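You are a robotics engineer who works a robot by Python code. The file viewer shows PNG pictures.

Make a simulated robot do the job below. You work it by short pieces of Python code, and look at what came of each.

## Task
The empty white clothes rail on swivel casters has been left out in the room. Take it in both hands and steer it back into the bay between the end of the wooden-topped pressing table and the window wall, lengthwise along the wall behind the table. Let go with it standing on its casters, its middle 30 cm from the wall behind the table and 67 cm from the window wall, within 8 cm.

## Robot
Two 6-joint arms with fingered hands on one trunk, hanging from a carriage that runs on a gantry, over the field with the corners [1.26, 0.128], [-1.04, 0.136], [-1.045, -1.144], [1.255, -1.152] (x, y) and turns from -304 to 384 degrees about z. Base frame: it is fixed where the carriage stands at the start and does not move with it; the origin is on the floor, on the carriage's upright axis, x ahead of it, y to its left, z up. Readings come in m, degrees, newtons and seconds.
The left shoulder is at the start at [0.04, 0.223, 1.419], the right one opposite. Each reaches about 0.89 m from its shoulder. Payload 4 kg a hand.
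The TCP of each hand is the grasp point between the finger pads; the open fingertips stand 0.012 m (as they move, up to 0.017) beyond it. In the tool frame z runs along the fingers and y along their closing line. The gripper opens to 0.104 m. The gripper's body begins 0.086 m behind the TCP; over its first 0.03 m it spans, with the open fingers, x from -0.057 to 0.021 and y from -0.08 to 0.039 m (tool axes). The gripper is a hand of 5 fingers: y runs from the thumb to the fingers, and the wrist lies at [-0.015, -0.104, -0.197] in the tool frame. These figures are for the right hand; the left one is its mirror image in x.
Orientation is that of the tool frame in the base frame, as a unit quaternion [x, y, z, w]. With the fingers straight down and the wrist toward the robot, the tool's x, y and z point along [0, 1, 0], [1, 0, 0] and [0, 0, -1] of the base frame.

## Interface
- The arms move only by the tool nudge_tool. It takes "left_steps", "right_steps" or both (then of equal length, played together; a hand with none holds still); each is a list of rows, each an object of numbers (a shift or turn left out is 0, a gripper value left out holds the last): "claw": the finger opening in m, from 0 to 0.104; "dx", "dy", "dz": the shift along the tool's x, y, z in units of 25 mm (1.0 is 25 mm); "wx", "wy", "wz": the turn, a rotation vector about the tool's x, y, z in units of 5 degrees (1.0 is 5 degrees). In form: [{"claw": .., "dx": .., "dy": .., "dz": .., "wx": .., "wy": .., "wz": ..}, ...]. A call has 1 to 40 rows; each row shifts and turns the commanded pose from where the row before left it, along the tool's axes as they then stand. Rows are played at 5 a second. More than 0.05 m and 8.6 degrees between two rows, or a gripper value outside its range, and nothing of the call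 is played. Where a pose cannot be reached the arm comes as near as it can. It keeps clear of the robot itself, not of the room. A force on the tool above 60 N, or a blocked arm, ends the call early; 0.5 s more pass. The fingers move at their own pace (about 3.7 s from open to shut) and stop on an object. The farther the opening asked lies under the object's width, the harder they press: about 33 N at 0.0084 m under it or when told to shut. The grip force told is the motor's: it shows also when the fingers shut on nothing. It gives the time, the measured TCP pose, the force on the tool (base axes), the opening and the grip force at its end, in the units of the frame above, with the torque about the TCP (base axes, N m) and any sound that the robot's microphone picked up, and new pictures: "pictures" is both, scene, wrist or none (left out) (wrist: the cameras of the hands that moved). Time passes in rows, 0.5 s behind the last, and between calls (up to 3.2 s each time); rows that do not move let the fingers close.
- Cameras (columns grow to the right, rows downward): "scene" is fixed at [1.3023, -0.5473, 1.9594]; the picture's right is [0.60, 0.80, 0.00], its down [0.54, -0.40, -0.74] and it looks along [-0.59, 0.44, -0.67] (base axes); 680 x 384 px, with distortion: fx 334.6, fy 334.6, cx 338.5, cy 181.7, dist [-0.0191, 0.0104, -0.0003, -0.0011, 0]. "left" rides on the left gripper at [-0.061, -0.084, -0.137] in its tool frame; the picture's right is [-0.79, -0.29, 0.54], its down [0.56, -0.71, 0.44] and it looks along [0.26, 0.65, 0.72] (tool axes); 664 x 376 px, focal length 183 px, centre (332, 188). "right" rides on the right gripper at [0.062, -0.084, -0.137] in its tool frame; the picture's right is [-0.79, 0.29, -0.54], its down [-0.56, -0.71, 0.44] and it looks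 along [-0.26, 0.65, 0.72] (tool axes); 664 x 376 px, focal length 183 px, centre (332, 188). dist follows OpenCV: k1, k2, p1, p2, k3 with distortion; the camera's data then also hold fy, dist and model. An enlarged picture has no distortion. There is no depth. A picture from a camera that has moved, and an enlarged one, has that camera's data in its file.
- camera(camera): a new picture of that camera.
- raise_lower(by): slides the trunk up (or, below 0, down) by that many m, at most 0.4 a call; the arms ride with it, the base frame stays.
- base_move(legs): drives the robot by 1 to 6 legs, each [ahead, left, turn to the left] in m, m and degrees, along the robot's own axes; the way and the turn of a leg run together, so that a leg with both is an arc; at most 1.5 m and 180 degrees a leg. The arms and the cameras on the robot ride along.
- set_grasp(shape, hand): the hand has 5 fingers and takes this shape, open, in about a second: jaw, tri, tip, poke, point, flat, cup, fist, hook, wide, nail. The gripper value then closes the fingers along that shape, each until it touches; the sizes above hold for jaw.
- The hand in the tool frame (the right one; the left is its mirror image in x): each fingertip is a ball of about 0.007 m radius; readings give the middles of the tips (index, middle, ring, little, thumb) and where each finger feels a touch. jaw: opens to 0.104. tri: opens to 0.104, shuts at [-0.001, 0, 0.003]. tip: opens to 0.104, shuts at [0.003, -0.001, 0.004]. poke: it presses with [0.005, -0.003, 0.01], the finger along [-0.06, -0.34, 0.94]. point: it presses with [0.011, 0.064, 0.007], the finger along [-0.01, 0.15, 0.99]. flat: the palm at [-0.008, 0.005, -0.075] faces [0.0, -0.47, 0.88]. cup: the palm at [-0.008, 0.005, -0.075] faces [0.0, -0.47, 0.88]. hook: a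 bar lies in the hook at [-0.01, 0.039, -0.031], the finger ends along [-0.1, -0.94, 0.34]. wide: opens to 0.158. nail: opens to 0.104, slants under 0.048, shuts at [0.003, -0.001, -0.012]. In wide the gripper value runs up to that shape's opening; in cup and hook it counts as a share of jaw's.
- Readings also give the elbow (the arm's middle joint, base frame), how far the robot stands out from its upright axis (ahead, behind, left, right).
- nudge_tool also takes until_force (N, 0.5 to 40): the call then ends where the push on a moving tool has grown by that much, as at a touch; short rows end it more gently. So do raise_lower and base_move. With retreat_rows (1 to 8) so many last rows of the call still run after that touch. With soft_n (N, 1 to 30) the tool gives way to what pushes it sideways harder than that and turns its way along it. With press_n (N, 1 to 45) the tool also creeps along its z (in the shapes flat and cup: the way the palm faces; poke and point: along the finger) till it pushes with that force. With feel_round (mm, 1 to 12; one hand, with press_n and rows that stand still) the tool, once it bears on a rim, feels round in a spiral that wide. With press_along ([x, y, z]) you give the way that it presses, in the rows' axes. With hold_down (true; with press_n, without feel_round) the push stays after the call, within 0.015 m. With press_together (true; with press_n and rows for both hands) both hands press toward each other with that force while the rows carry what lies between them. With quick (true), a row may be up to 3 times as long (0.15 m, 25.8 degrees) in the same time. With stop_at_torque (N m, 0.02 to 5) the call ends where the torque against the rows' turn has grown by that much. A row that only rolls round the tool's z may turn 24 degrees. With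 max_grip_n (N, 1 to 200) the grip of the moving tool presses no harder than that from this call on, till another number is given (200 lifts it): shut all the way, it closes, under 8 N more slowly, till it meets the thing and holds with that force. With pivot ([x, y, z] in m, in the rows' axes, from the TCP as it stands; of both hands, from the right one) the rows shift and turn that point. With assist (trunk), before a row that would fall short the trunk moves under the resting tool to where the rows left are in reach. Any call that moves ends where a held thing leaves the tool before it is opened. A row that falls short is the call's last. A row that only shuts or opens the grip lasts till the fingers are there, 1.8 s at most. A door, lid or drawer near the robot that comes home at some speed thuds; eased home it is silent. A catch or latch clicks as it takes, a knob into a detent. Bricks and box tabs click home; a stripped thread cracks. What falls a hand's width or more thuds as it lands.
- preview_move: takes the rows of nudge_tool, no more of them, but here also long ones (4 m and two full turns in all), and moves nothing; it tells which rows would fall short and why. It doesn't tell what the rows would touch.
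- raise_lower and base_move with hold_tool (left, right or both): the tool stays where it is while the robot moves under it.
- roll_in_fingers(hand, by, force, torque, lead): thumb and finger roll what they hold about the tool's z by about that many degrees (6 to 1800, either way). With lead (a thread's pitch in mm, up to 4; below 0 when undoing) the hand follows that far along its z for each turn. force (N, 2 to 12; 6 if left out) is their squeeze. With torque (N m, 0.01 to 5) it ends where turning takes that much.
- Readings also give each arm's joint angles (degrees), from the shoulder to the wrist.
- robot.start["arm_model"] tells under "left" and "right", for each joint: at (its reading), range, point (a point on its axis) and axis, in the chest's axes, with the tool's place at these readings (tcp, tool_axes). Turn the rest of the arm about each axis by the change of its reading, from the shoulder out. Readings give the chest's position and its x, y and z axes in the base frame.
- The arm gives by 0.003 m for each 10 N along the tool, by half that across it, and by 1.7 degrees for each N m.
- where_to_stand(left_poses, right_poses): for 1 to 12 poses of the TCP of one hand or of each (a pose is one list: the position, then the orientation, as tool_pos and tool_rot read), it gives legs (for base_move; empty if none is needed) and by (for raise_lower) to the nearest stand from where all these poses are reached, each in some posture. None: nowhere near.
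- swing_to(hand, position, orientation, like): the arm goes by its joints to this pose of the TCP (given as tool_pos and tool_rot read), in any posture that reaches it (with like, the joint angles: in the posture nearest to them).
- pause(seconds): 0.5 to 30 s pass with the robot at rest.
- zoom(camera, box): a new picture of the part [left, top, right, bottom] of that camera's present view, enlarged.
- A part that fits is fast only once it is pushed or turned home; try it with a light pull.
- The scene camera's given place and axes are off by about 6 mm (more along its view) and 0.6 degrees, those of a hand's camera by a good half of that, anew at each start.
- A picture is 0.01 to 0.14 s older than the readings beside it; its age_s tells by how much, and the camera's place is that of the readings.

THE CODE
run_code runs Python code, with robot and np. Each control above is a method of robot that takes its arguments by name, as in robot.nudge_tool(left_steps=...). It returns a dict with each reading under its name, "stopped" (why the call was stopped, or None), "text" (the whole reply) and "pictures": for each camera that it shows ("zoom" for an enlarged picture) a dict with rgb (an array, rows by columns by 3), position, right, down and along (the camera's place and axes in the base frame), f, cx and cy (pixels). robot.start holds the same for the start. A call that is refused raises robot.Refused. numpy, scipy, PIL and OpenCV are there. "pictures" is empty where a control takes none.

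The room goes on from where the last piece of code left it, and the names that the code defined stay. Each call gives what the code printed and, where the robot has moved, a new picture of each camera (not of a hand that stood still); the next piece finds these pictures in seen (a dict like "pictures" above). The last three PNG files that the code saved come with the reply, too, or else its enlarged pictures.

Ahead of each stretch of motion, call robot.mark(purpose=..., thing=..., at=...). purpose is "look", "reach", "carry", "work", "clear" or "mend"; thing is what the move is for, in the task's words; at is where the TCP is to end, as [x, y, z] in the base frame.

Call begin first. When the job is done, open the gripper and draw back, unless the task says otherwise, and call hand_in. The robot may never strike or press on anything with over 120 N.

Request:
begin()

```text
The code runs in /workdir/runs/start0.
time: 0.0
left_tool_pos: [0.5398, 0.3487, 0.9526]
left_tool_rot: [0.707, 0.707, 0.0, 0.0]
left_force: [-0.3, 0.1, 0.3]
left_ft_torque: [-0.01, 0.01, -0.03]
left_finger_gap: 0.1039
left_gripper_force: 0.2
left_shape: jaw
left_fingertips: [[-0.0108, 0.0581, 0.0035], [0.0108, 0.0593, 0.0039], [0.0316, 0.0587, -0.0001], [0.055, 0.0546, -0.0174], [0.0002, -0.0588, 0.0018]]
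left_joint angles: [10.1, 13.1, 0.0, 95.6, 12.5, -68.6, 1.4]
left_elbow: [0.1315, 0.3022, 1.0935]
right_tool_pos: [0.6033, -0.1519, 0.8434]
right_tool_rot: [0.707, 0.707, 0.0, 0.001]
right_force: [-0.4, 0.3, 0.7]
right_ft_torque: [0.02, 0.0, 0.0]
right_finger_gap: 0.1035
right_gripper_force: 0.1
right_shape: jaw
right_fingertips: [[0.0107, 0.058, 0.003], [-0.0096, 0.0584, 0.003], [-0.0306, 0.0588, 0.001], [-0.056, 0.0552, -0.0182], [-0.0005, -0.0582, 0.0016]]
right_joint angles: [22.3, -12.6, 0.0, 56.5, -18.1, -42.8, 10.2]
right_elbow: [0.1944, -0.1495, 1.1203]
trunk travel left (down, up): [-0.752, 0.048]
robot x, y, heading: [-0.0004, 0.002, -0.0]
stands out: [0.68, 0.094, 0.411, 0.289]
chest position: [-0.0007, 0.0001, 1.4197]
chest axes: [[1.0, 0.0, 0.0], [0.0, 1.0, 0.0], [0.0, 0.0, 1.0]]
at 0 s; pictures: scene, right, left
```

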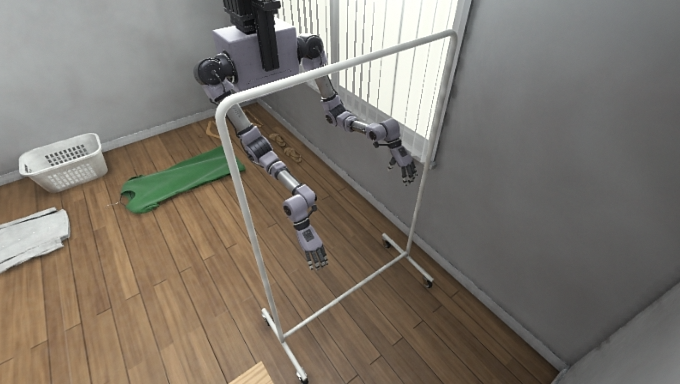

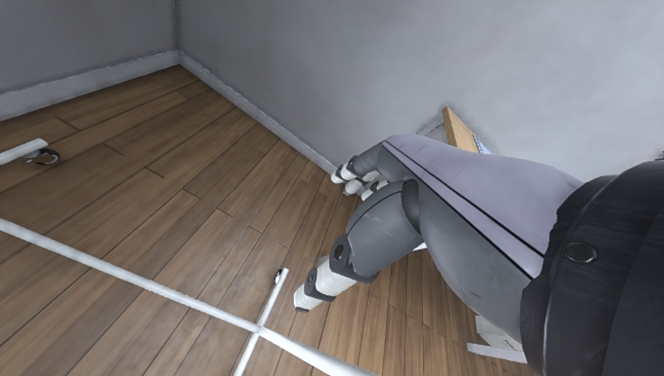

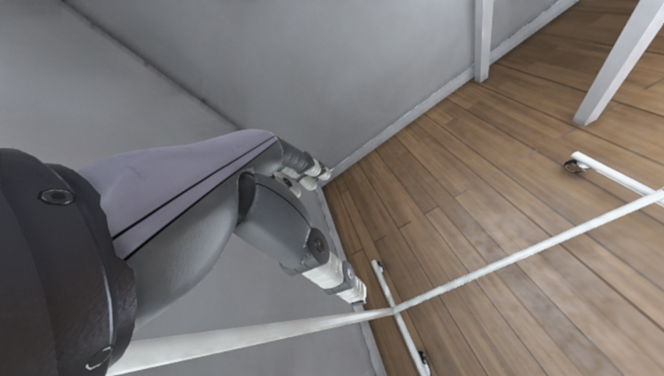

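```python
from PIL import Image
import cv2, json
st=robot.start
print(st.keys())
for k,p in st['pictures'].items():
    print(k,{a:(b if a!='rgb' else b.shape) for a,b in p.items()})
    Image.fromarray(p['rgb']).resize((p['rgb'].shape[1]*2,p['rgb'].shape[0]*2),Image.LANCZOS).save(f's0_{k}.png')
print(json.dumps(st['arm_model']))
```

```text
dict_keys(['stopped', 'text', 'time', 'left_tool_pos', 'left_tool_rot', 'left_force', 'left_ft_torque', 'left_finger_gap', 'left_gripper_force', 'left_shape', 'left_fingertips', 'left_joint angles', 'left_elbow', 'right_tool_pos', 'right_tool_rot', 'right_force', 'right_ft_torque', 'right_finger_gap', 'right_gripper_force', 'right_shape', 'right_fingertips', 'right_joint angles', 'right_elbow', 'trunk travel left (down, up)', 'robot x, y, heading', 'stands out', 'chest position', 'chest axes', 'pictures', 'arm_model'])
scene {'position': array([ 1.3023, -0.5473,  1.9594]), 'right': array([0.5993, 0.8005, 0.    ]), 'down': array([ 0.5402, -0.4044, -0.738 ]), 'along': array([-0.5908,  0.4423, -0.6748]), 'f': 334.6, 'cx': 338.5, 'cy': 181.7, 'fy': 334.6, 'dist': array([-0.0191,  0.0104, -0.0003, -0.0011,  0.    ]), 'model': 'radial', 'age_s': 0.058, 'rgb': (384, 680, 3)}
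right {'position': array([ 0.5181, -0.0896,  0.9813]), 'right': array([ 0.2882, -0.7896,  0.5417]), 'down': array([-0.7063, -0.5573, -0.4365]), 'along': array([ 0.6466, -0.2568, -0.7184]), 'f': 183.4, 'cx': 332.0, 'cy': 188.0, 'age_s': 0.035, 'rgb': (376, 664, 3)}
left {'position': array([0.4562, 0.2876, 1.0902]), 'right': array([-0.2888, -0.7885, -0.5431]), 'down': array([-0.7063,  0.5585, -0.4351]), 'along': array([ 0.6462,  0.2579, -0.7182]), 'f': 183.4, 'cx': 332.0, 'cy': 188.0, 'age_s': 0.04, 'rgb': (376, 664, 3)}
{"left": {"at": [10.15, 13.07, 0.0, 95.55, 12.51, -68.56, 1.35], "range": [[-66.0, 170.0], [-23.0, 147.0], [0.0, 0.0], [2.0, 144.0], [-164.0, 164.0], [-115.0, 115.0], [-172.0, 172.0]], "point": [[0.04, 0.1523, 0.0], [0.04, 0.223, 0.0], [0.0577, 0.2463, -0.099], [0.1289, 0.3008, -0.3246], [0.2321, 0.3054, -0.3265], [0.4356, 0.3634, -0.2693], [0.4687, 0.3634, -0.3132]], "axis": [[0.0, -1.0, 0.0], [0.9844, 0.0, 0.1762], [0.0, 0.0, 0.0], [0.0398, -0.9741, -0.2226], [-0.9631, 0.0219, -0.2681], [-0.0187, -0.9997, -0.0142], [-0.6018, -0.0001, 0.7987]], "slides": [false, false, false, false, false, false, false], "tcp": [0.54, 0.3484, -0.4665], "tool_axes": [[-0.0001, 1.0, 0.0], [1.0, 0.0001, -0.0001], [-0.0001, 0.0, -1.0]]}, "right": {"at": [22.29, -12.59, 0.0, 56.45, -18.06, -42.84, 10.2], "range": [[-66.0, 170.0], [-23.0, 147.0], [0.0, 0.0], [2.0, 144.0], [-164.0, 164.0], [-115.0, 115.0], [-172.0, 172.0]], "point": [[0.04, -0.1524, 0.0], [0.04, -0.223, 0.0], [0.0782, -0.2005, -0.0932], [0.1954, -0.148, -0.2993], [0.2857, -0.1306, -0.3465], [0.4995, -0.1669, -0.3782], [0.5326, -0.1669, -0.4221]], "axis": [[0.0, -1.0, 0.0], [-0.9253, 0.0, -0.3793], [0.0, 0.0, 0.0], [0.0827, -0.976, -0.2017], [0.9757, 0.1204, -0.1829], [0.1415, -0.9842, 0.1066], [0.6018, 0.0, -0.7986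]], "slides": [false, false, false, false, false, false, false], "tcp": [0.6039, -0.1519, -0.5754], "tool_axes": [[-0.0001, 1.0, 0.0], [1.0, 0.0001, 0.0], [0.0, 0.0, -1.0]]}}
at 0 s; pictures: s0_scene.png, s0_right.png, s0_left.png
```

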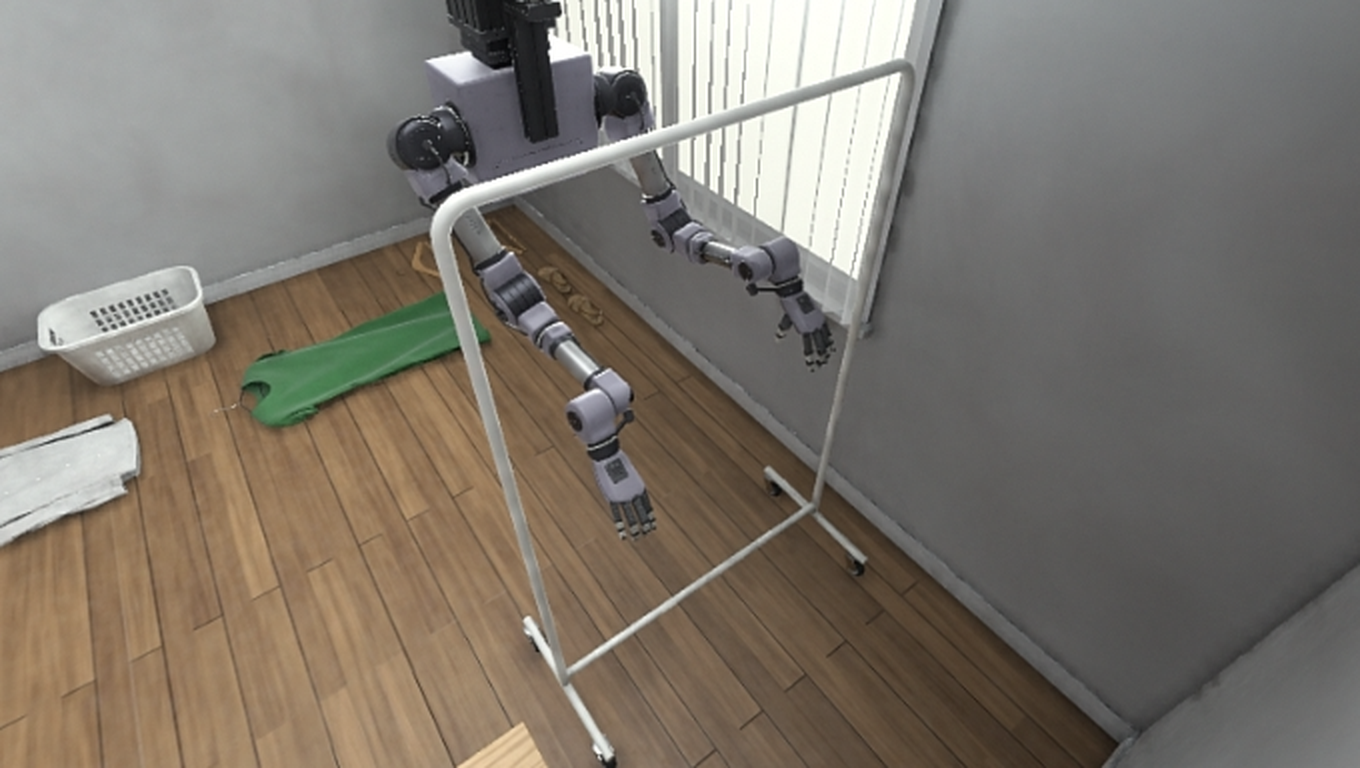

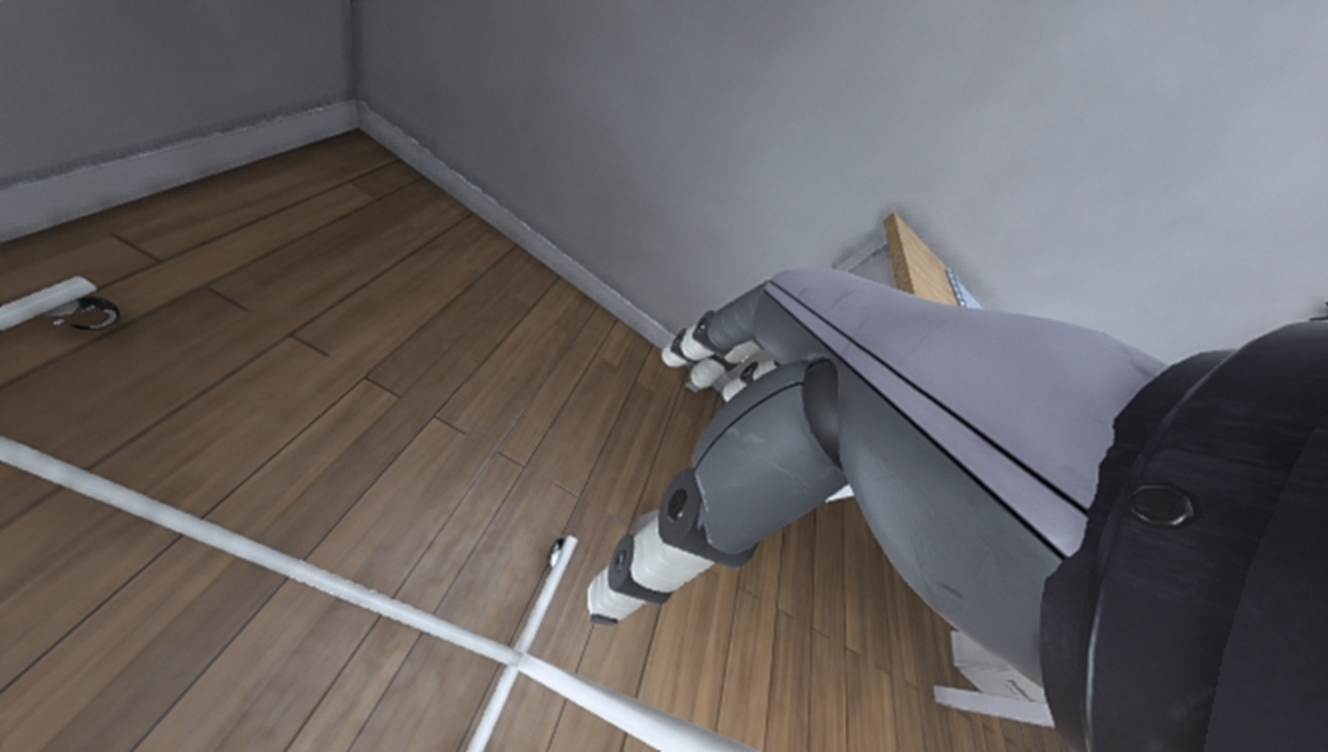

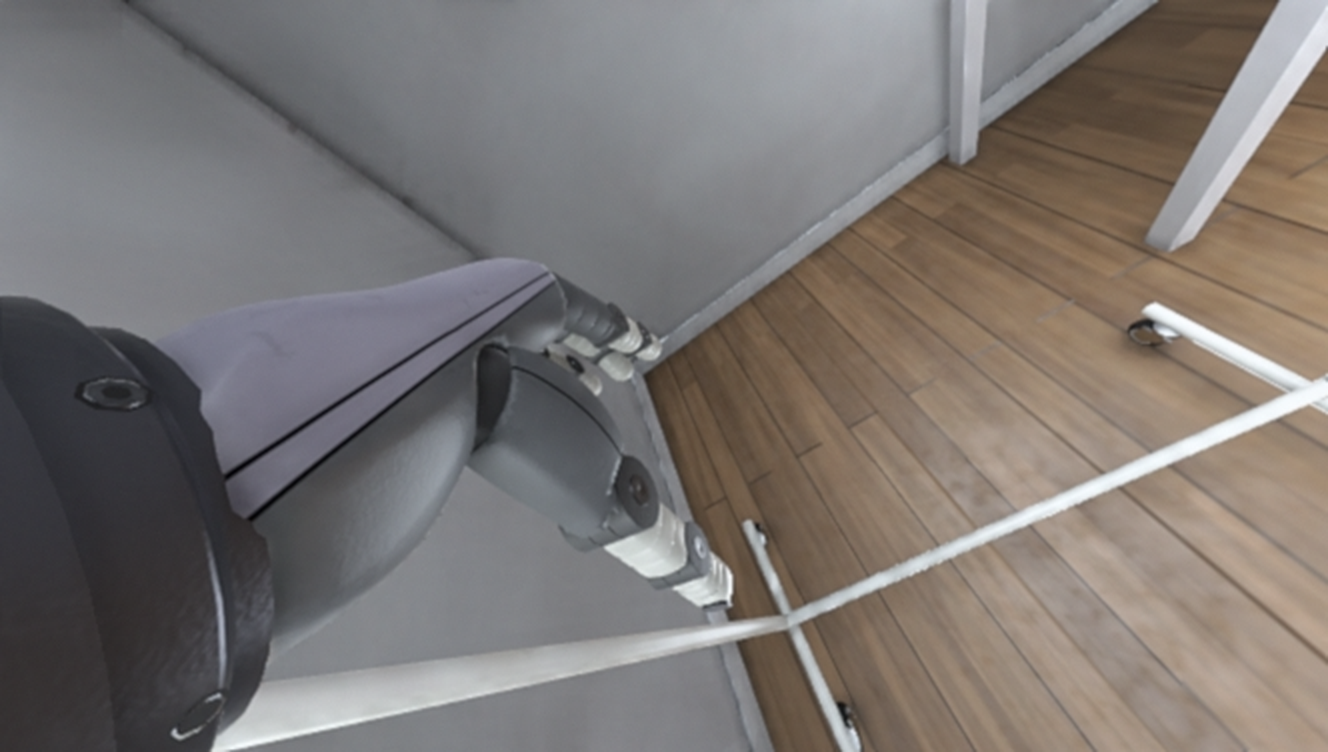

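```python
def ray(p,u,v):
    if 'dist' in p and p.get('dist') is not None:
        K=np.array([[p['f'],0,p['cx']],[0,p.get('fy',p['f']),p['cy']],[0,0,1]])
        x,y=cv2.undistortPoints(np.array([[[u,v]]],float),K,np.array(p['dist'],float))[0,0]
    else:
        x=(u-p['cx'])/p['f'];y=(v-p['cy'])/p['f']
    d=np.array(p['along'])+x*np.array(p['right'])+y*np.array(p['down'])
    return np.array(p['position']),d/np.linalg.norm(d)
def onz(p,u,v,z=0):
    o,d=ray(p,u,v);return o+d*(z-o[2])/d[2]
def proj(p,X):
    X=np.atleast_2d(X)-p['position']
    c=np.stack([X@p['right'],X@p['down'],X@p['along']],1)
    x=c[:,0]/c[:,2];y=c[:,1]/c[:,2]
    if 'dist' in p and p.get('dist') is not None:
        k1,k2,p1,p2,k3=p['dist'];r2=x*x+y*y;s=1+k1*r2+k2*r2*r2+k3*r2**3
        x,y=x*s+2*p1*x*y+p2*(r2+2*x*x),y*s+p1*(r2+2*y*y)+2*p2*x*y
    return np.stack([x*p['f']+p['cx'],y*p.get('fy',p['f'])+p['cy']],1)
def tri(rays):
    A=np.zeros((3,3));b=np.zeros(3)
    for o,d in rays:
        M=np.eye(3)-np.outer(d,d);A+=M;b+=M@o
    X=np.linalg.solve(A,b)
    return X,[float(np.linalg.norm(np.cross(X-o,d))) for o,d in rays]
np.set_printoptions(precision=4,suppress=True)
S0=st['pictures']['scene'];R0=st['pictures']['right'];L0=st['pictures']['left']
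print('corner',onz(S0,1117/2,745/2),onz(R0,359/2,129/2),onz(L0,645/2,376/2))
print('window wall',onz(S0,900/2,551/2),onz(S0,515/2,205/2),onz(R0,0,243/2),onz(L0,775/2,750/2))
print('back wall',onz(R0,660/2,347/2),onz(L0,945/2,160/2),onz(L0,1160/2,1/2))
print('Rjoint',tri([ray(S0,563/2,680/2),ray(R0,517/2,660/2)]))
print('Ljoint',tri([ray(S0,813/2,508/2),ray(L0,790/2,622/2)]))
print('Rfront end',tri([ray(S0,610/2,755/2),ray(R0,571/2,539/2),ray(L0,1150/2,309/2)]))
print('Lfront end',tri([ray(S0,864/2,560/2),ray(R0,87/2,285/2),ray(L0,748/2,522/2)]))
print('table legs',onz(L0,1168/2,252/2),onz(L0,960/2,167/2))
Z={}
for n,b in {'a':[230,280,380,384],'b':[360,210,470,300],'c':[190,20,480,184]}.items():
    Z[n]=robot.zoom(camera='scene',box=b)['pictures']['zoom']
    print({a:(b if a!='rgb' else b.shape) for a,b in Z[n].items()})
```

```text
corner [1.5147 0.7736 0.    ] [ 1.508   0.7797 -0.    ] [1.5007 0.7596 0.    ]
window wall [0.7739 0.7769 0.    ] [-2.0843  0.8018  0.    ] [0.7608 0.7859 0.    ] [0.3236 0.7716 0.    ]
back wall [ 1.5129 -0.38    0.    ] [ 1.5003 -0.5506  0.    ] [ 1.5139 -1.2045  0.    ]
Rjoint (array([ 0.5094, -0.3439,  0.1022]), [0.003123818398067179, 0.0031238183980671305])
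Ljoint (array([0.5206, 0.5904, 0.1125]), [0.008338646317734136, 0.00833864631773386])
Rfront end (array([ 0.7397, -0.3446,  0.1107]), [0.008481620904118838, 0.006420560102752467, 0.007465957583772236])
Lfront end (array([0.7479, 0.5893, 0.0957]), [0.008116232031952901, 0.006869744013230877, 0.008096788499203948])
table legs [ 0.8602 -0.5518  0.    ] [ 1.4348 -0.5483  0.    ]
{'position': array([ 1.3023, -0.5473,  1.9594]), 'right': array([0.5993, 0.8005, 0.    ]), 'down': array([ 0.5402, -0.4044, -0.738 ]), 'along': array([-0.5908,  0.4423, -0.6748]), 'f': 1225.0, 'cx': 462.7, 'cy': -360.7, 'age_s': 0.058, 'rgb': (385, 680, 3)}
{'position': array([ 1.3023, -0.5473,  1.9594]), 'right': array([0.5993, 0.8005, 0.    ]), 'down': array([ 0.5402, -0.4044, -0.738 ]), 'along': array([-0.5908,  0.4423, -0.6748]), 'f': 1420.5, 'cx': 13.3, 'cy': -120.4, 'age_s': 0.058, 'rgb': (385, 680, 3)}
{'position': array([ 1.3023, -0.5473,  1.9594]), 'right': array([0.5993, 0.8005, 0.    ]), 'down': array([ 0.5402, -0.4044, -0.738 ]), 'along': array([-0.5908,  0.4423, -0.6748]), 'f': 779.9, 'cx': 347.5, 'cy': 379.3, 'age_s': 0.058, 'rgb': (385, 680, 3)}
at 0 s; pictures: 002_zoom.png, 003_zoom.png, 004_zoom.png
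```

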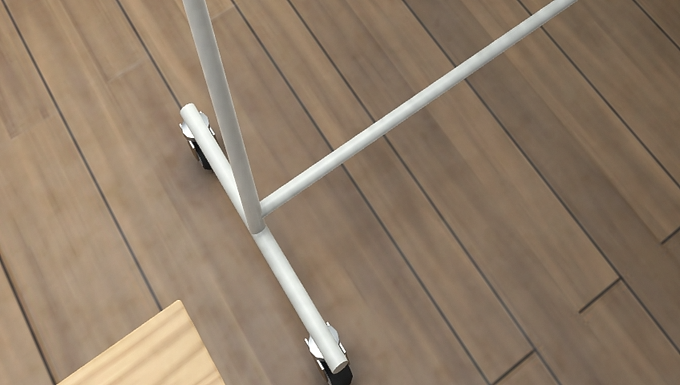

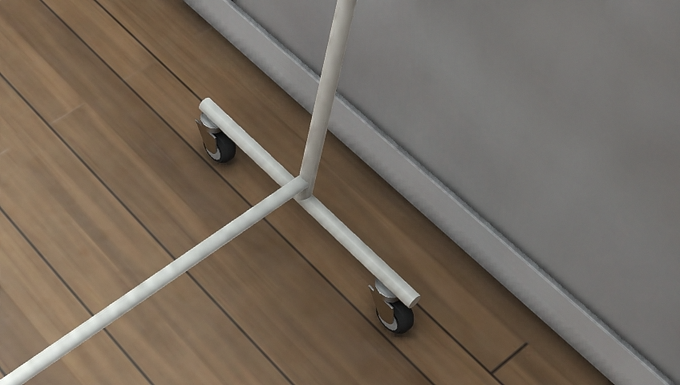

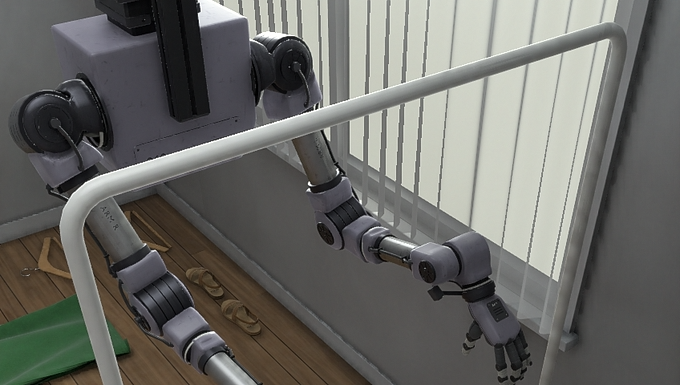

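```python
def onx(p,u,v,x):
    o,d=ray(p,u,v);return o+d*(x-o[0])/d[0]
def ony(p,u,v,y):
    o,d=ray(p,u,v);return o+d*(y-o[1])/d[1]
c=Z['c']
for uv in [(130,177),(340,112),(590,35),(72,230),(112,380),(617,50),(552,370)]:
    print(uv,onx(c,*uv,0.51),onx(c,*uv,0.52))
a=Z['a'];b=Z['b']
print([onz(a,*uv,0.095) for uv in [(188,110),(257,229),(339,367)]])
print([onz(b,*uv,0.095) for uv in [(205,104),(304,195),(415,301)]])
print('table corner',tri([ray(a,179,299),ray(R0,892/2,213/2)]), [onz(a,179,299,z) for z in (0.75,0.8,0.85,0.9)])
Z['d']=robot.zoom(camera='scene',box=[410,268,446,294])['pictures']['zoom']
Z['e']=robot.zoom(camera='right',box=[0,125,90,180])['pictures']['zoom']
Z['f']=robot.zoom(camera='left',box=[545,140,625,190])['pictures']['zoom']
```

```text
(130, 177) [ 0.51   -0.2615  1.533 ] [ 0.52   -0.2651  1.5383]
(340, 112) [0.51   0.0337 1.5318] [0.52   0.0263 1.5372]
(590, 35) [0.51   0.5245 1.5293] [0.52   0.511  1.5348]
(72, 230) [ 0.51   -0.3401  1.4928] [ 0.52   -0.3427  1.4987]
(112, 380) [ 0.51   -0.3416  1.2655] [ 0.52   -0.3442  1.2743]
(617, 50) [0.51   0.6049 1.4891] [0.52   0.5903 1.495 ]
(552, 370) [0.51   0.6355 0.7604] [0.52   0.6206 0.7755]
[array([ 0.2953, -0.3384,  0.095 ]), array([ 0.5215, -0.3424,  0.095 ]), array([ 0.7489, -0.3443,  0.095 ])]
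[array([0.302 , 0.5987, 0.095 ]), array([0.5282, 0.6005, 0.095 ]), array([0.7577, 0.5973, 0.095 ])]
table corner (array([ 0.9292, -0.4   ,  0.9208]), [0.12001112931408282, 0.12001112931408277]) [array([ 0.8075, -0.5032,  0.75  ]), array([ 0.828, -0.505,  0.8  ]), array([ 0.8484, -0.5068,  0.85  ]), array([ 0.8689, -0.5086,  0.9   ])]
at 0 s; pictures: 005_zoom.png, 006_zoom.png, 007_zoom.png
```

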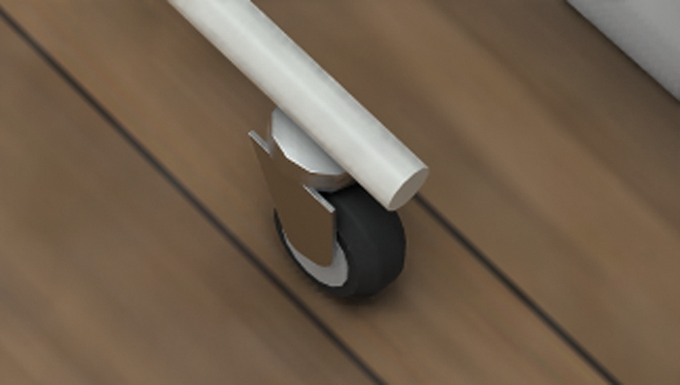

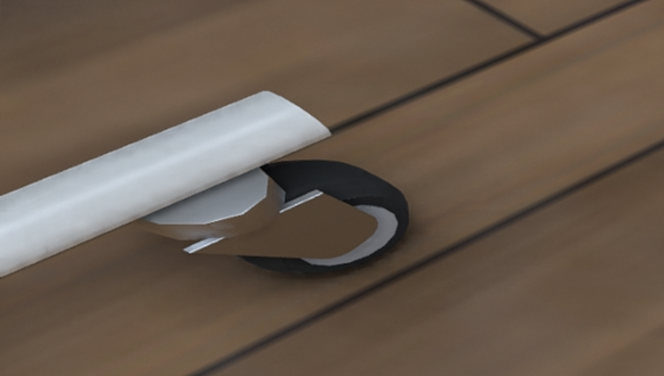

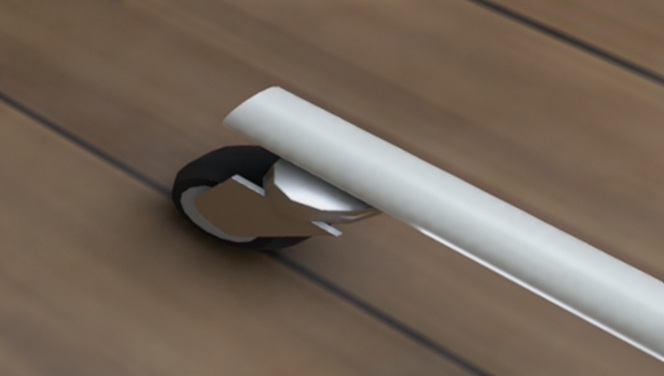

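```python
from scipy.spatial.transform import Rotation as Rot, Slerp
from scipy.optimize import least_squares
AM=st['arm_model'];CH=np.array(st['chest position'])
def fk(h,q,ch=None):
    ch=CH if ch is None else ch
    m=AM[h];R=np.eye(3);t=np.zeros(3);pts=[]
    for i in range(7):
        p=np.array(m['point'][i]);a=np.array(m['axis'][i])
        pts.append(R@p+t+ch)
        if np.linalg.norm(a)<.5: continue
        Ri=Rot.from_rotvec(a/np.linalg.norm(a)*np.radians(q[i]-m['at'][i])).as_matrix()
        t=R@(p-Ri@p)+t;R=R@Ri
    return R@np.array(m['tcp'])+t+ch,R@np.array(m['tool_axes']).T,np.array(pts)
idx=[0,1,3,4,5,6]
def ik(h,P,Rt,q0,ch=None):
    rg=np.array(AM[h]['range'])[idx]
    def f(x):
        q=np.zeros(7);q[idx]=x;p,R,_=fk(h,q,ch)
        return np.r_[(p-P)*5,Rot.from_matrix(R@Rt.T).as_rotvec()]
    s=least_squares(f,np.clip(np.array(q0,float)[idx],rg[:,0]+.01,rg[:,1]-.01),bounds=(rg[:,0],rg[:,1]))
    q=np.zeros(7);q[idx]=s.x;return q,np.linalg.norm(s.fun)
def Rg(h,th):
    s=1 if h=='left' else -1;t=np.radians(th)
    z=np.array([np.cos(t),s*np.sin(t),0]);y=np.array([-np.sin(t),s*np.cos(t),0])
    return np.stack([np.cross(y,z),y,z],1)
UP={'left':np.array([0.52,0.594]),'right':np.array([0.515,-0.343])}
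np.set_printoptions(precision=3,suppress=True,linewidth=160)
for h in UP:
  for z in (0.95,1.05):
    for th in (-15,0,15,30):
      for back in (0.07,-0.01):
        R=Rg(h,th);P=np.r_[UP[h],z]-R[:,2]*back
        best=[]
        for r in (-90,90):
            q,e=ik(h,P,R,[10,10,0,80,r,40,0])
            if e<1e-3 and q[5]>0: best.append(q)
        print(h,z,th,back,best[0].round(0) if best else None, fk(h,best[0])[2][3] if best else '')
print('sill',[ony(Z['c'],570,345,y) for y in (0.70,0.74,0.78)])
Z['g']=robot.zoom(camera='right',box=[390,80,550,170])['pictures']['zoom']
Z['h']=robot.zoom(camera='scene',box=[500,300,648,384])['pictures']['zoom']
Z['i']=robot.zoom(camera='right',box=[120,20,240,88])['pictures']['zoom']
```

```text
left 0.95 -15 0.07 [-8. 32.  0. 59. 45. 33. 85.] [0.031 0.407 1.127]
left 0.95 -15 -0.01 [ 7. 27.  0. 47. 33. 31. 89.] [0.108 0.378 1.119]
left 0.95 0 0.07 [-12.  32.   0.  77.  89.  37.  41.] [0.008 0.404 1.127]
left 0.95 0 -0.01 [ 4. 27.  0. 62. 80. 31. 43.] [0.09  0.379 1.115]
left 0.95 15 0.07 [ -9.  26.   0.  81. 102.  50.  23.] [0.022 0.374 1.109]
left 0.95 15 -0.01 [ 7. 24.  0. 63. 95. 44. 26.] [0.109 0.361 1.111]
left 0.95 30 0.07 [ -1.  19.   0.  78. 103.  64.  15.] [0.062 0.333 1.093]
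left 0.95 30 -0.01 [15. 19.  0. 56. 98. 58. 21.] [0.152 0.336 1.113]
left 1.05 -15 0.07 [-25.  53.   0.  91.  98.  33.  49.] [-0.021  0.499  1.221]
left 1.05 -15 -0.01 [ -9.  45.   0.  85. 102.  22.  36.] [0.031 0.466 1.174]
left 1.05 0 0.07 [-23.  50.   0.  99. 120.  47.  24.] [-0.021  0.485  1.203]
left 1.05 0 -0.01 [ -7.  42.   0.  88. 121.  37.  13.] [0.039 0.452 1.161]
left 1.05 15 0.07 [-17.  40.   0. 103. 124.  60.   8.] [-0.008  0.443  1.158]
left 1.05 15 -0.01 [ -1.  35.   0.  88. 123.  51.   4.] [0.062 0.42  1.137]
left 1.05 30 0.07 [ -8.  28.   0. 101. 118.  72.  -2.] [0.029 0.384 1.114]
left 1.05 30 -0.01 [  6.  28.   0.  84. 118.  64.  -1.] [0.101 0.383 1.119]
right 0.95 -15 0.07 [-20.  10.   0.  97.  70.  27.  32.] [-0.05  -0.281  1.091]
right 0.95 -15 -0.01 [-8.  6.  0. 88. 72. 24. 27.] [ 0.019 -0.26   1.077]
right 0.95 0 0.07 [-18.   0.   0.  97.  76.  38.  18.] [-0.038 -0.223  1.083]
right 0.95 0 -0.01 [-5.  0.  0. 86. 79. 38. 15.] [ 0.037 -0.225  1.074]
right 0.95 15 0.07 [-12.  -9.   0.  92.  73.  52.  13.] [-0.003 -0.167  1.081]
right 0.95 15 -0.01 [ 0. -5.  0. 80. 78. 53. 12.] [ 0.072 -0.193  1.077]
right 0.95 30 0.07 [ -3. -15.   0.  81.  70.  70.  12.] [ 0.052 -0.134  1.086]
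right 0.95 30 -0.01 [ 9. -8.  0. 69. 77. 70. 12.] [ 0.122 -0.173  1.088]
right 1.05 -15 0.07 [-27.  24.   0. 119. 111.  33.  -0.] [-0.075 -0.361  1.125]
right 1.05 -15 -0.01 [-13.  18.   0. 110. 118.  29. -12.] [-0.007 -0.326  1.093]
right 1.05 0 0.07 [-23.   6.   0. 120. 103.  41.  -9.] [-0.068 -0.261  1.094]
right 1.05 0 -0.01 [-10.   6.   0. 109. 107.  40. -14.] [ 0.009 -0.258  1.077]
right 1.05 15 0.07 [-18. -10.   0. 115.  86.  48. -10.] [-0.034 -0.161  1.088]
right 1.05 15 -0.01 [ -5.  -4.   0. 104.  93.  52. -12.] [ 0.041 -0.198  1.075]
right 1.05 30 0.07 [ -9. -20.   0. 105.  73.  62.  -6.] [ 0.02  -0.104  1.096]
right 1.05 30 -0.01 [  3. -10.   0.  95.  83.  66.  -9.] [ 0.086 -0.163  1.083]
sill [array([0.499, 0.7  , 0.796]), array([0.473, 0.74 , 0.758]), array([0.447, 0.78 , 0.721])]
at 0 s; pictures: 008_zoom.png, 009_zoom.png, 010_zoom.png
```

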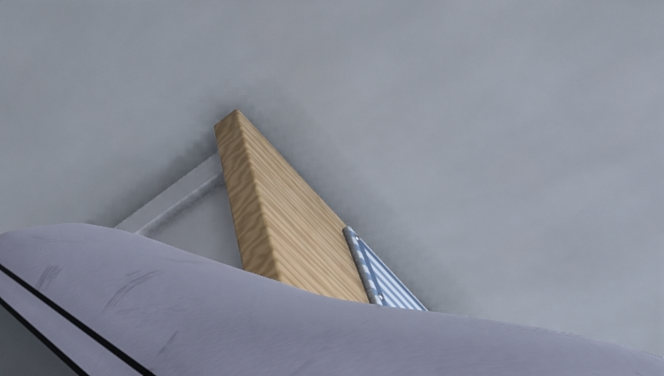

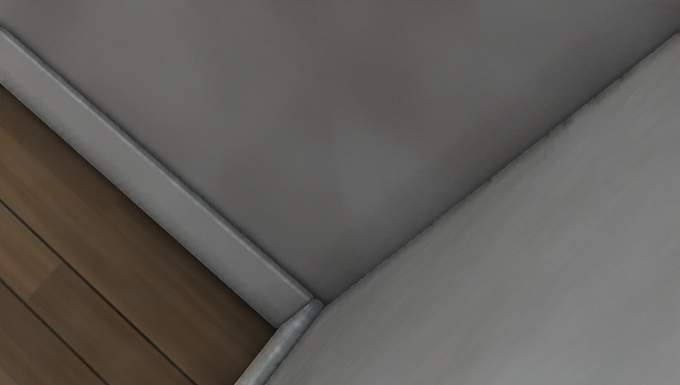

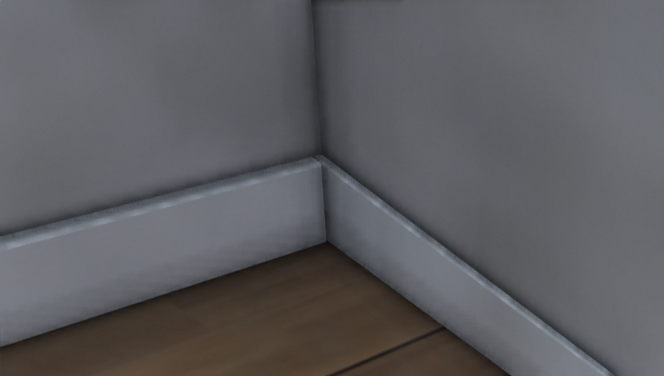

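```python
print('corner floor',onz(Z['h'],277,329),onz(Z['i'],327,241))
print('skirt top wall corner',tri([ray(Z['h'],325,304),ray(Z['i'],321,154)]))
print('table far corner',ony(Z['g'],237,109,-0.507))
def show(p,name,pts=None,s=2):
    im=cv2.resize(p['rgb'],None,fx=s,fy=s,interpolation=cv2.INTER_CUBIC).copy()
    if pts is not None:
        pts=np.atleast_2d(pts);ok=(pts-p['position'])@p['along']>0.02
        for u,v in proj(p,pts[ok]):
            if abs(u)<5000 and abs(v)<5000: cv2.circle(im,(int(round(u*s)),int(round(v*s))),2,(255,0,0),-1)
    Image.fromarray(im).save(name)
def railpts(L,R):
    L=np.array(L);R=np.array(R);d=(L-R)/np.linalg.norm(L-R);n=np.array([d[1],-d[0]]);P=[]
    for E in (L,R):
        P+=[np.r_[E,z] for z in np.arange(0.1,1.51,0.1)]
        P+=[np.r_[E+n*s,0.1] for s in (-0.227,0.227)]
    P+=[np.r_[R+(L-R)*s,1.535] for s in np.linspace(.1,.9,9)]
    return np.array(P)
Z['j']=robot.zoom(camera='right',box=[230,290,390,376])['pictures']['zoom']
Z['k']=robot.zoom(camera='left',box=[100,250,420,376])['pictures']['zoom']
rp=railpts(UP['left'],UP['right'])
show(Z['j'],'j.png',rp);show(Z['k'],'k.png',rp);show(S0,'s.png',rp)
```

```text
corner floor [1.518 0.783 0.   ] [1.512 0.786 0.   ]
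skirt top wall corner (array([1.528, 0.799, 0.082]), [0.001487454768571893, 0.001487454768571555])
table far corner [ 1.467 -0.507  0.829]
at 0 s; pictures: j.png, k.png, s.png
```

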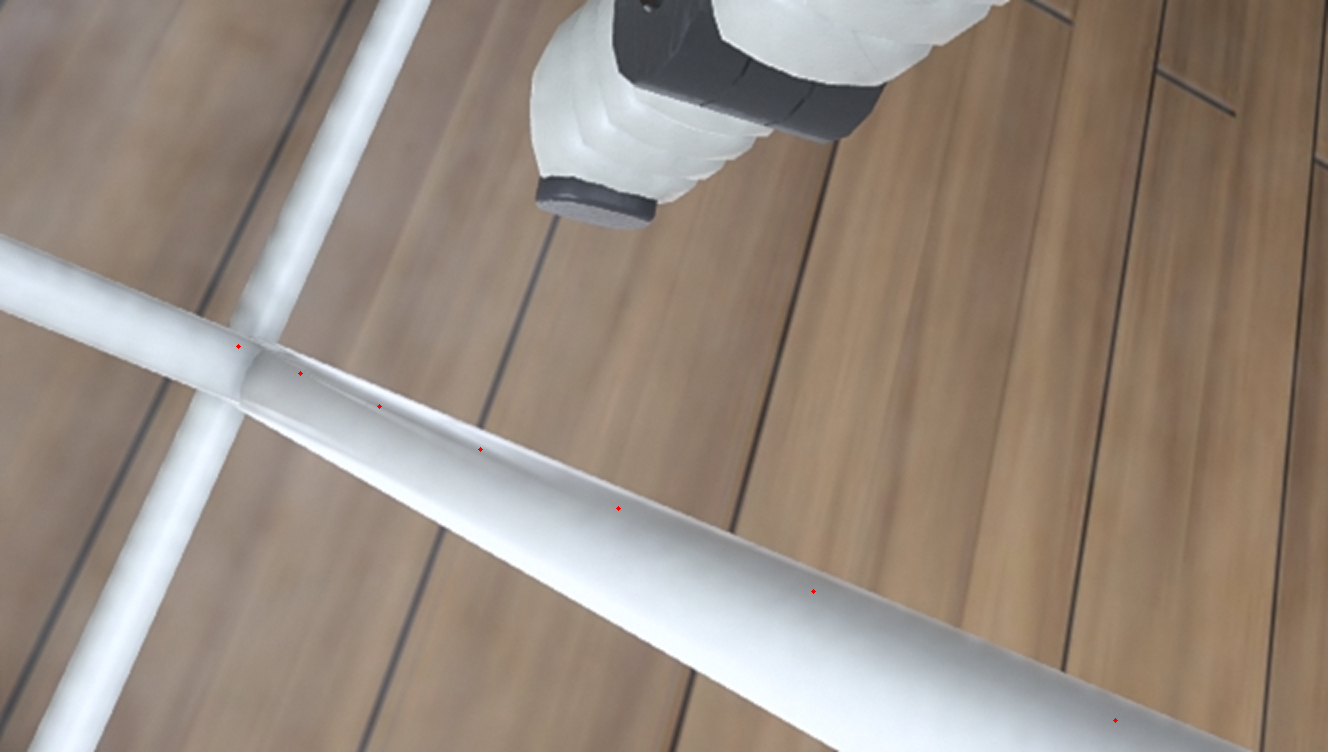

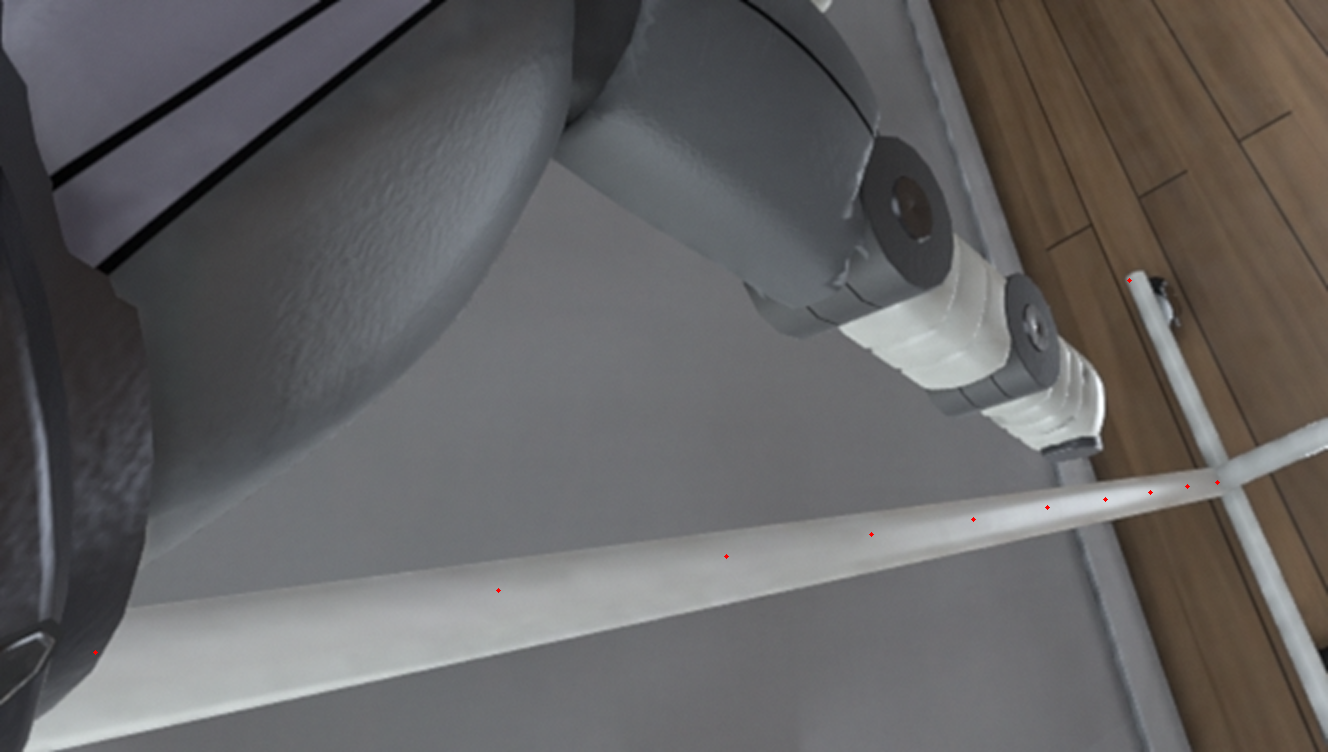

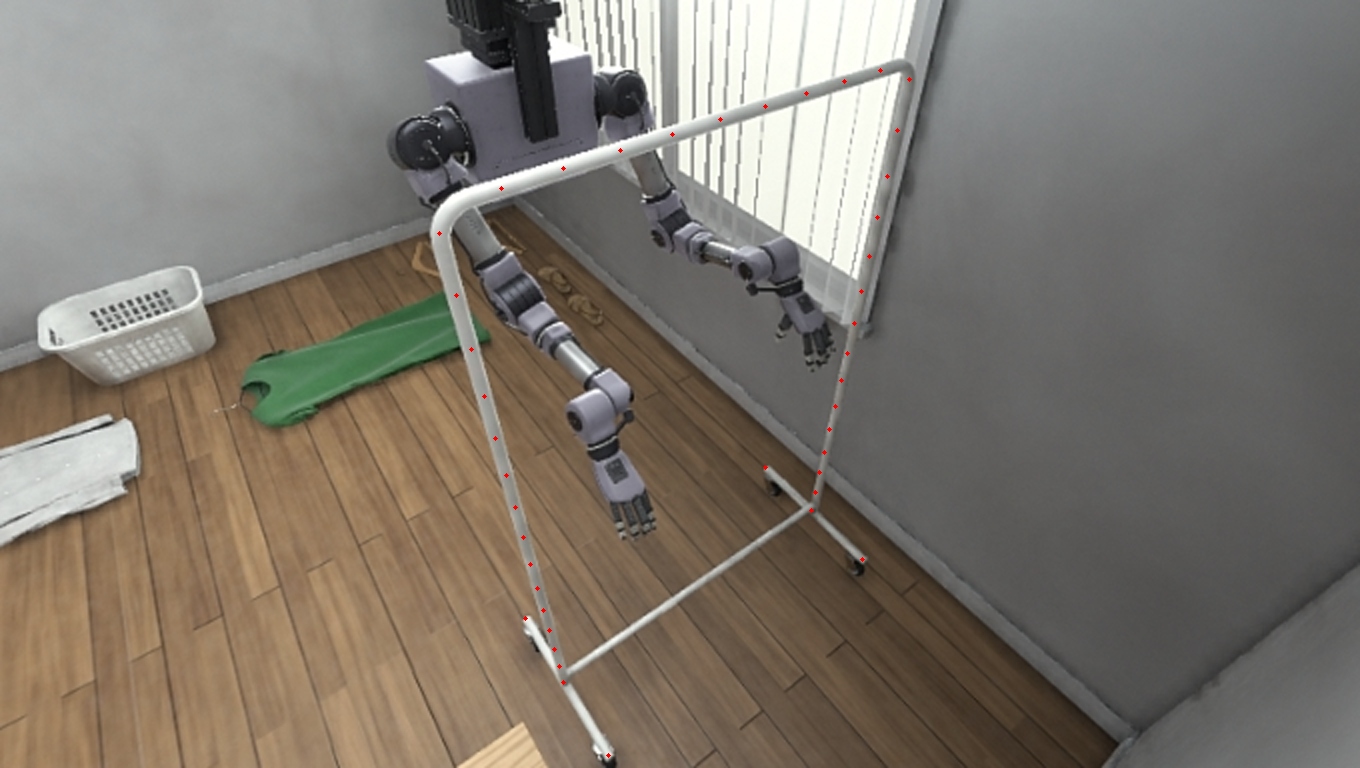

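```python
def bear(p,uvs,s=2):
    return [np.degrees(np.arctan2(*ray(p,u/s,v/s)[1][[1,0]])) for u,v in uvs]
e1=bear(Z['j'],[(480,427),(735,533),(1063,669)]);e2=bear(Z['j'],[(440,527),(693,668),(830,746)])
print(e1,e2)
f1=bear(Z['k'],[(140,606),(500,563),(870,513)]);f2=bear(Z['k'],[(100,739),(500,653),(870,573)])
print(f1,f2)
def line(p,b): return (np.r_[p['position'][:2],0],np.array([np.cos(np.radians(b)),np.sin(np.radians(b)),0]))
sr=bear(Z['c'],[(72,230),(112,380)],1)+bear(Z['a'],[(195,0),(250,205)],1);sl=bear(Z['c'],[(617,50),(552,370)],1)+bear(Z['b'],[(346,0),(309,170)],1)
print(sr,sl)
XR=tri([line(R0,np.mean(e1+e2)),line(S0,np.mean(sr))])[0];XL=tri([line(L0,np.mean(f1+f2)),line(S0,np.mean(sl))])[0]
print(XR,XL,'dia',2*np.linalg.norm((XR-R0['position'])[:2])*np.sin(np.radians(abs(np.mean(e1)-np.mean(e2))/2)),2*np.linalg.norm((XL-L0['position'])[:2])*np.sin(np.radians(abs(np.mean(f1)-np.mean(f2))/2)))
UP={'left':XL[:2],'right':XR[:2]}
def handpts(h):
    s=-1 if h=='left' else 1
    P=[[s*x,y,z] for x in (-0.061,0.024) for y in (0.074,) for z in (0.012,-0.03,-0.06)]
    P+=[[0,-0.068,z] for z in (0.012,-0.03,-0.06)]+[[s*x,y,z] for x in (-0.061,0.024) for y in (-0.08,0.039) for z in (-0.086,-0.129)]+[[s*0.062,-0.084,-0.137]]
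    return np.array(P)
TH={'left':15,'right':5};ZG=0.97
QG={}
for h in UP:
    R=Rg(h,TH[h]);P=np.r_[UP[h],ZG]-R[:,2]*0.075
    q1,e=ik(h,P,R,[0,10,0,85,90,45,15]);QG[h]=q1;q0=np.array(st[h+'_joint angles'])
    print(h,q1,e)
    for s in np.linspace(0,1,13):
        q=q0+(q1-q0)*s;p,Rr,J=fk(h,q);hp=p+handpts(h)@Rr.T
        print(round(s,2),p,'clear',round(np.min(np.linalg.norm(hp[:,:2]-UP[h],axis=1))-0.014,3),'wrist',J[5],round(q[5]))
```

```text
[np.float64(-89.56209644855971), np.float64(-89.74576914100125), np.float64(-89.87038780692416)] [np.float64(-95.34199257560289), np.float64(-95.37559730761184), np.float64(-95.43669651373789)]
[np.float64(76.79238849671891), np.float64(76.87419920812499), np.float64(76.58934600212787)] [np.float64(81.32749553848674), np.float64(81.28848639791461), np.float64(81.1777553803007)]
[np.float64(165.3428118102966), np.float64(165.4478021078547), np.float64(165.23634005946232), np.float64(165.3349852576256)] [np.float64(124.51509366002598), np.float64(123.81554511164872), np.float64(124.19606292904336), np.float64(124.04794040799635)]
[ 0.507 -0.339  0.   ] [0.519 0.608 0.   ] dia 0.024670244783208915 0.025735158825207667
left [-11.409  30.105   0.     85.149 107.748  51.264  20.167] 3.8131907819414204e-15
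0.0 [0.539 0.349 0.953] clear 0.193 wrist [0.435 0.364 1.15 ] -69
0.08 [0.556 0.333 0.949] clear 0.193 wrist [0.428 0.373 1.129] -59
0.17 [0.569 0.321 0.952] clear 0.187 wrist [0.42  0.381 1.107] -49
0.25 [0.579 0.316 0.959] clear 0.175 wrist [0.41  0.389 1.087] -39
0.33 [0.585 0.319 0.97 ] clear 0.158 wrist [0.399 0.396 1.067] -29
0.42 [0.588 0.33  0.981] clear 0.137 wrist [0.388 0.403 1.048] -19
0.5 [0.587 0.352 0.992] clear 0.114 wrist [0.375 0.409 1.031] -9
0.58 [0.581 0.381 1.   ] clear 0.092 wrist [0.361 0.415 1.014] 1
0.67 [0.57  0.418 1.004] clear 0.072 wrist [0.346 0.42  0.999] 11
0.75 [0.551 0.46  1.003] clear 0.032 wrist [0.331 0.425 0.986] 21
0.83 [0.524 0.504 0.996] clear 0.01 wrist [0.315 0.429 0.974] 31
0.92 [0.489 0.548 0.985] clear 0.01 wrist [0.299 0.433 0.964] 41
1.0 [0.446 0.589 0.97 ] clear 0.079 wrist [0.283 0.437 0.955] 51
right [-19.917  -3.838   0.    102.457  77.899  41.714  11.277] 7.378885649346122e-14
0.0 [ 0.604 -0.152  0.845] clear 0.114 wrist [ 0.499 -0.167  1.042] -43
0.08 [ 0.606 -0.14   0.844] clear 0.111 wrist [ 0.479 -0.178  1.025] -36
0.17 [ 0.607 -0.133  0.851] clear 0.11 wrist [ 0.458 -0.187  1.009] -29
0.25 [ 0.606 -0.132  0.862] clear 0.111 wrist [ 0.437 -0.195  0.995] -22
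0.33 [ 0.603 -0.137  0.878] clear 0.088 wrist [ 0.415 -0.202  0.982] -15
0.42 [ 0.596 -0.149  0.896] clear 0.061 wrist [ 0.394 -0.207  0.971] -8
0.5 [ 0.586 -0.167  0.914] clear 0.034 wrist [ 0.372 -0.211  0.963] -1
0.58 [ 0.571 -0.19   0.932] clear 0.024 wrist [ 0.35  -0.213  0.956] 6
0.67 [ 0.552 -0.217  0.947] clear 0.01 wrist [ 0.328 -0.215  0.951] 14
0.75 [ 0.528 -0.246  0.959] clear -0.001 wrist [ 0.307 -0.216  0.949] 21
0.83 [ 0.5   -0.277  0.967] clear 0.006 wrist [ 0.286 -0.215  0.948] 28
0.92 [ 0.468 -0.306  0.971] clear 0.029 wrist [ 0.265 -0.214  0.951] 35
1.0 [ 0.432 -0.333  0.97 ] clear 0.079 wrist [ 0.245 -0.212  0.955] 42
at 0 s; pictures: none, as the robot has not moved
```

```python
from scipy.optimize import minimize
UP={'left':np.array([0.517,0.602]),'right':np.array([0.507,-0.340])}
PATH={}
def bez(q0,qm,q1,s): return (1-s)**2*q0+2*s*(1-s)*qm+s*s*q1
for h in UP:
    R=Rg(h,TH[h]);P=np.r_[UP[h],ZG]-R[:,2]*0.075
    q1,e=ik(h,P,R,QG[h]);QG[h]=q1;q0=np.array(AM[h]['at'])
    def ev(x):
        qm=(q0+q1)/2;qm[idx]+=x;ps=[];cl=[];Rs=[]
        for s in np.linspace(0,1,21):
            p,Rr,J=fk(h,bez(q0,qm,q1,s));hp=p+handpts(h)@Rr.T
            ps.append(p);Rs.append(Rr);cl.append(np.min(np.linalg.norm(hp[:,:2]-UP[h],axis=1))-0.013)
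        rr=Rot.from_matrix(np.array(Rs));ang=(rr[:-1].inv()*rr[1:]).magnitude()
        return np.array(ps),np.array(cl),ang,qm
    def cost(x):
        ps,cl,ang,_=ev(x*10)
        return 20*np.sum(np.diff(ps,axis=0)**2)+20*0.03*np.sum(ang**2)+400*np.sum(np.maximum(0,0.052-cl)**2)+1e-3*np.sum(x**2)
    r=minimize(cost,np.zeros(6),method='BFGS',options={'maxiter':40})
    ps,cl,ang,qm=ev(r.x*10);PATH[h]=(q0,qm,q1)
    print(h,r.x*10,'minclear',cl.min(),'turn',np.degrees(ang.sum()));print(ps[::2])
def pose(r,h): return np.array(r[h+'_tool_pos']),Rot.from_quat(r[h+'_tool_rot']).as_matrix()
def rows(p0,R0_,poses,claw=None):
    out=[]
    for p,R in poses:
        d=R0_.T@(p-p0)/0.025;w=np.degrees(Rot.from_matrix(R0_.T@R).as_rotvec())/5
        row=dict(zip(['dx','dy','dz','wx','wy','wz'],map(float,np.r_[d,w])))
        if claw is not None: row['claw']=claw
        out.append(row);p0,R0_=p,R
    return out
def ease(N,ramp=4):
    v=np.minimum(1,np.minimum(np.arange(N)+1,N-np.arange(N))/(ramp+0.));return np.cumsum(v)/v.sum()
RW={}
for h in UP:
    poses=[fk(h,bez(*PATH[h],s))[:2] for s in ease(28)]
    RW[h]=rows(*pose(st,h),poses,0.104)
    print(max(np.linalg.norm([r['wx'],r['wy'],r['wz']])*5 for r in RW[h]),max(np.linalg.norm([r['dx'],r['dy'],r['dz']])*.025 for r in RW[h]))
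print(robot.preview_move(left_steps=RW['left'],right_steps=RW['right'])['text'])
```

```text
left [-39.5     9.452   5.28   -3.872  39.171   6.379] minclear 0.05075170981660332 turn 133.37989731691732
[[0.539 0.348 0.953]
 [0.523 0.345 0.915]
 [0.503 0.347 0.899]
 [0.484 0.359 0.9  ]
 [0.468 0.381 0.909]
 [0.455 0.413 0.924]
 [0.444 0.451 0.938]
 [0.435 0.491 0.951]
 [0.431 0.529 0.96 ]
 [0.433 0.56  0.966]
 [0.445 0.583 0.97 ]]
right [-42.286  -9.412  24.437 -12.693  18.021  -1.611] minclear 0.05040777777435429 turn 125.60360802501843
[[ 0.603 -0.152  0.844]
 [ 0.558 -0.128  0.816]
 [ 0.519 -0.121  0.813]
 [ 0.486 -0.129  0.826]
 [ 0.461 -0.149  0.849]
 [ 0.441 -0.177  0.876]
 [ 0.426 -0.21   0.903]
 [ 0.416 -0.244  0.927]
 [ 0.413 -0.277  0.947]
 [ 0.417 -0.307  0.96 ]
 [ 0.432 -0.333  0.97 ]]
5.4921396656551575 0.017270880639997207
5.150624398383962 0.020601639164902527
right hand would fall short: row 1, 2, 3, 4, 5, 6, 7, 8, 9, 10, 11, 12, 13, 14, 15, 16, 17, 18 (row 1: the arm would meet the robot's body; short by 0.004 m and 1.0 degrees; another posture of the arm reaches the last pose; with assist the robot looks for a place from which the rows are in reach)
left fingertips at the last pose, as now bent (base frame): [[0.433, 0.639, 0.981], [0.433, 0.641, 0.96], [0.43, 0.64, 0.939], [0.413, 0.631, 0.915], [0.462, 0.526, 0.97]]
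right fingertips at the last pose, as now bent (base frame): [[0.431, -0.392, 0.981], [0.432, -0.393, 0.96], [0.428, -0.392, 0.939], [0.41, -0.387, 0.915], [0.44, -0.275, 0.97]]
at 0 s; pictures: scene
```

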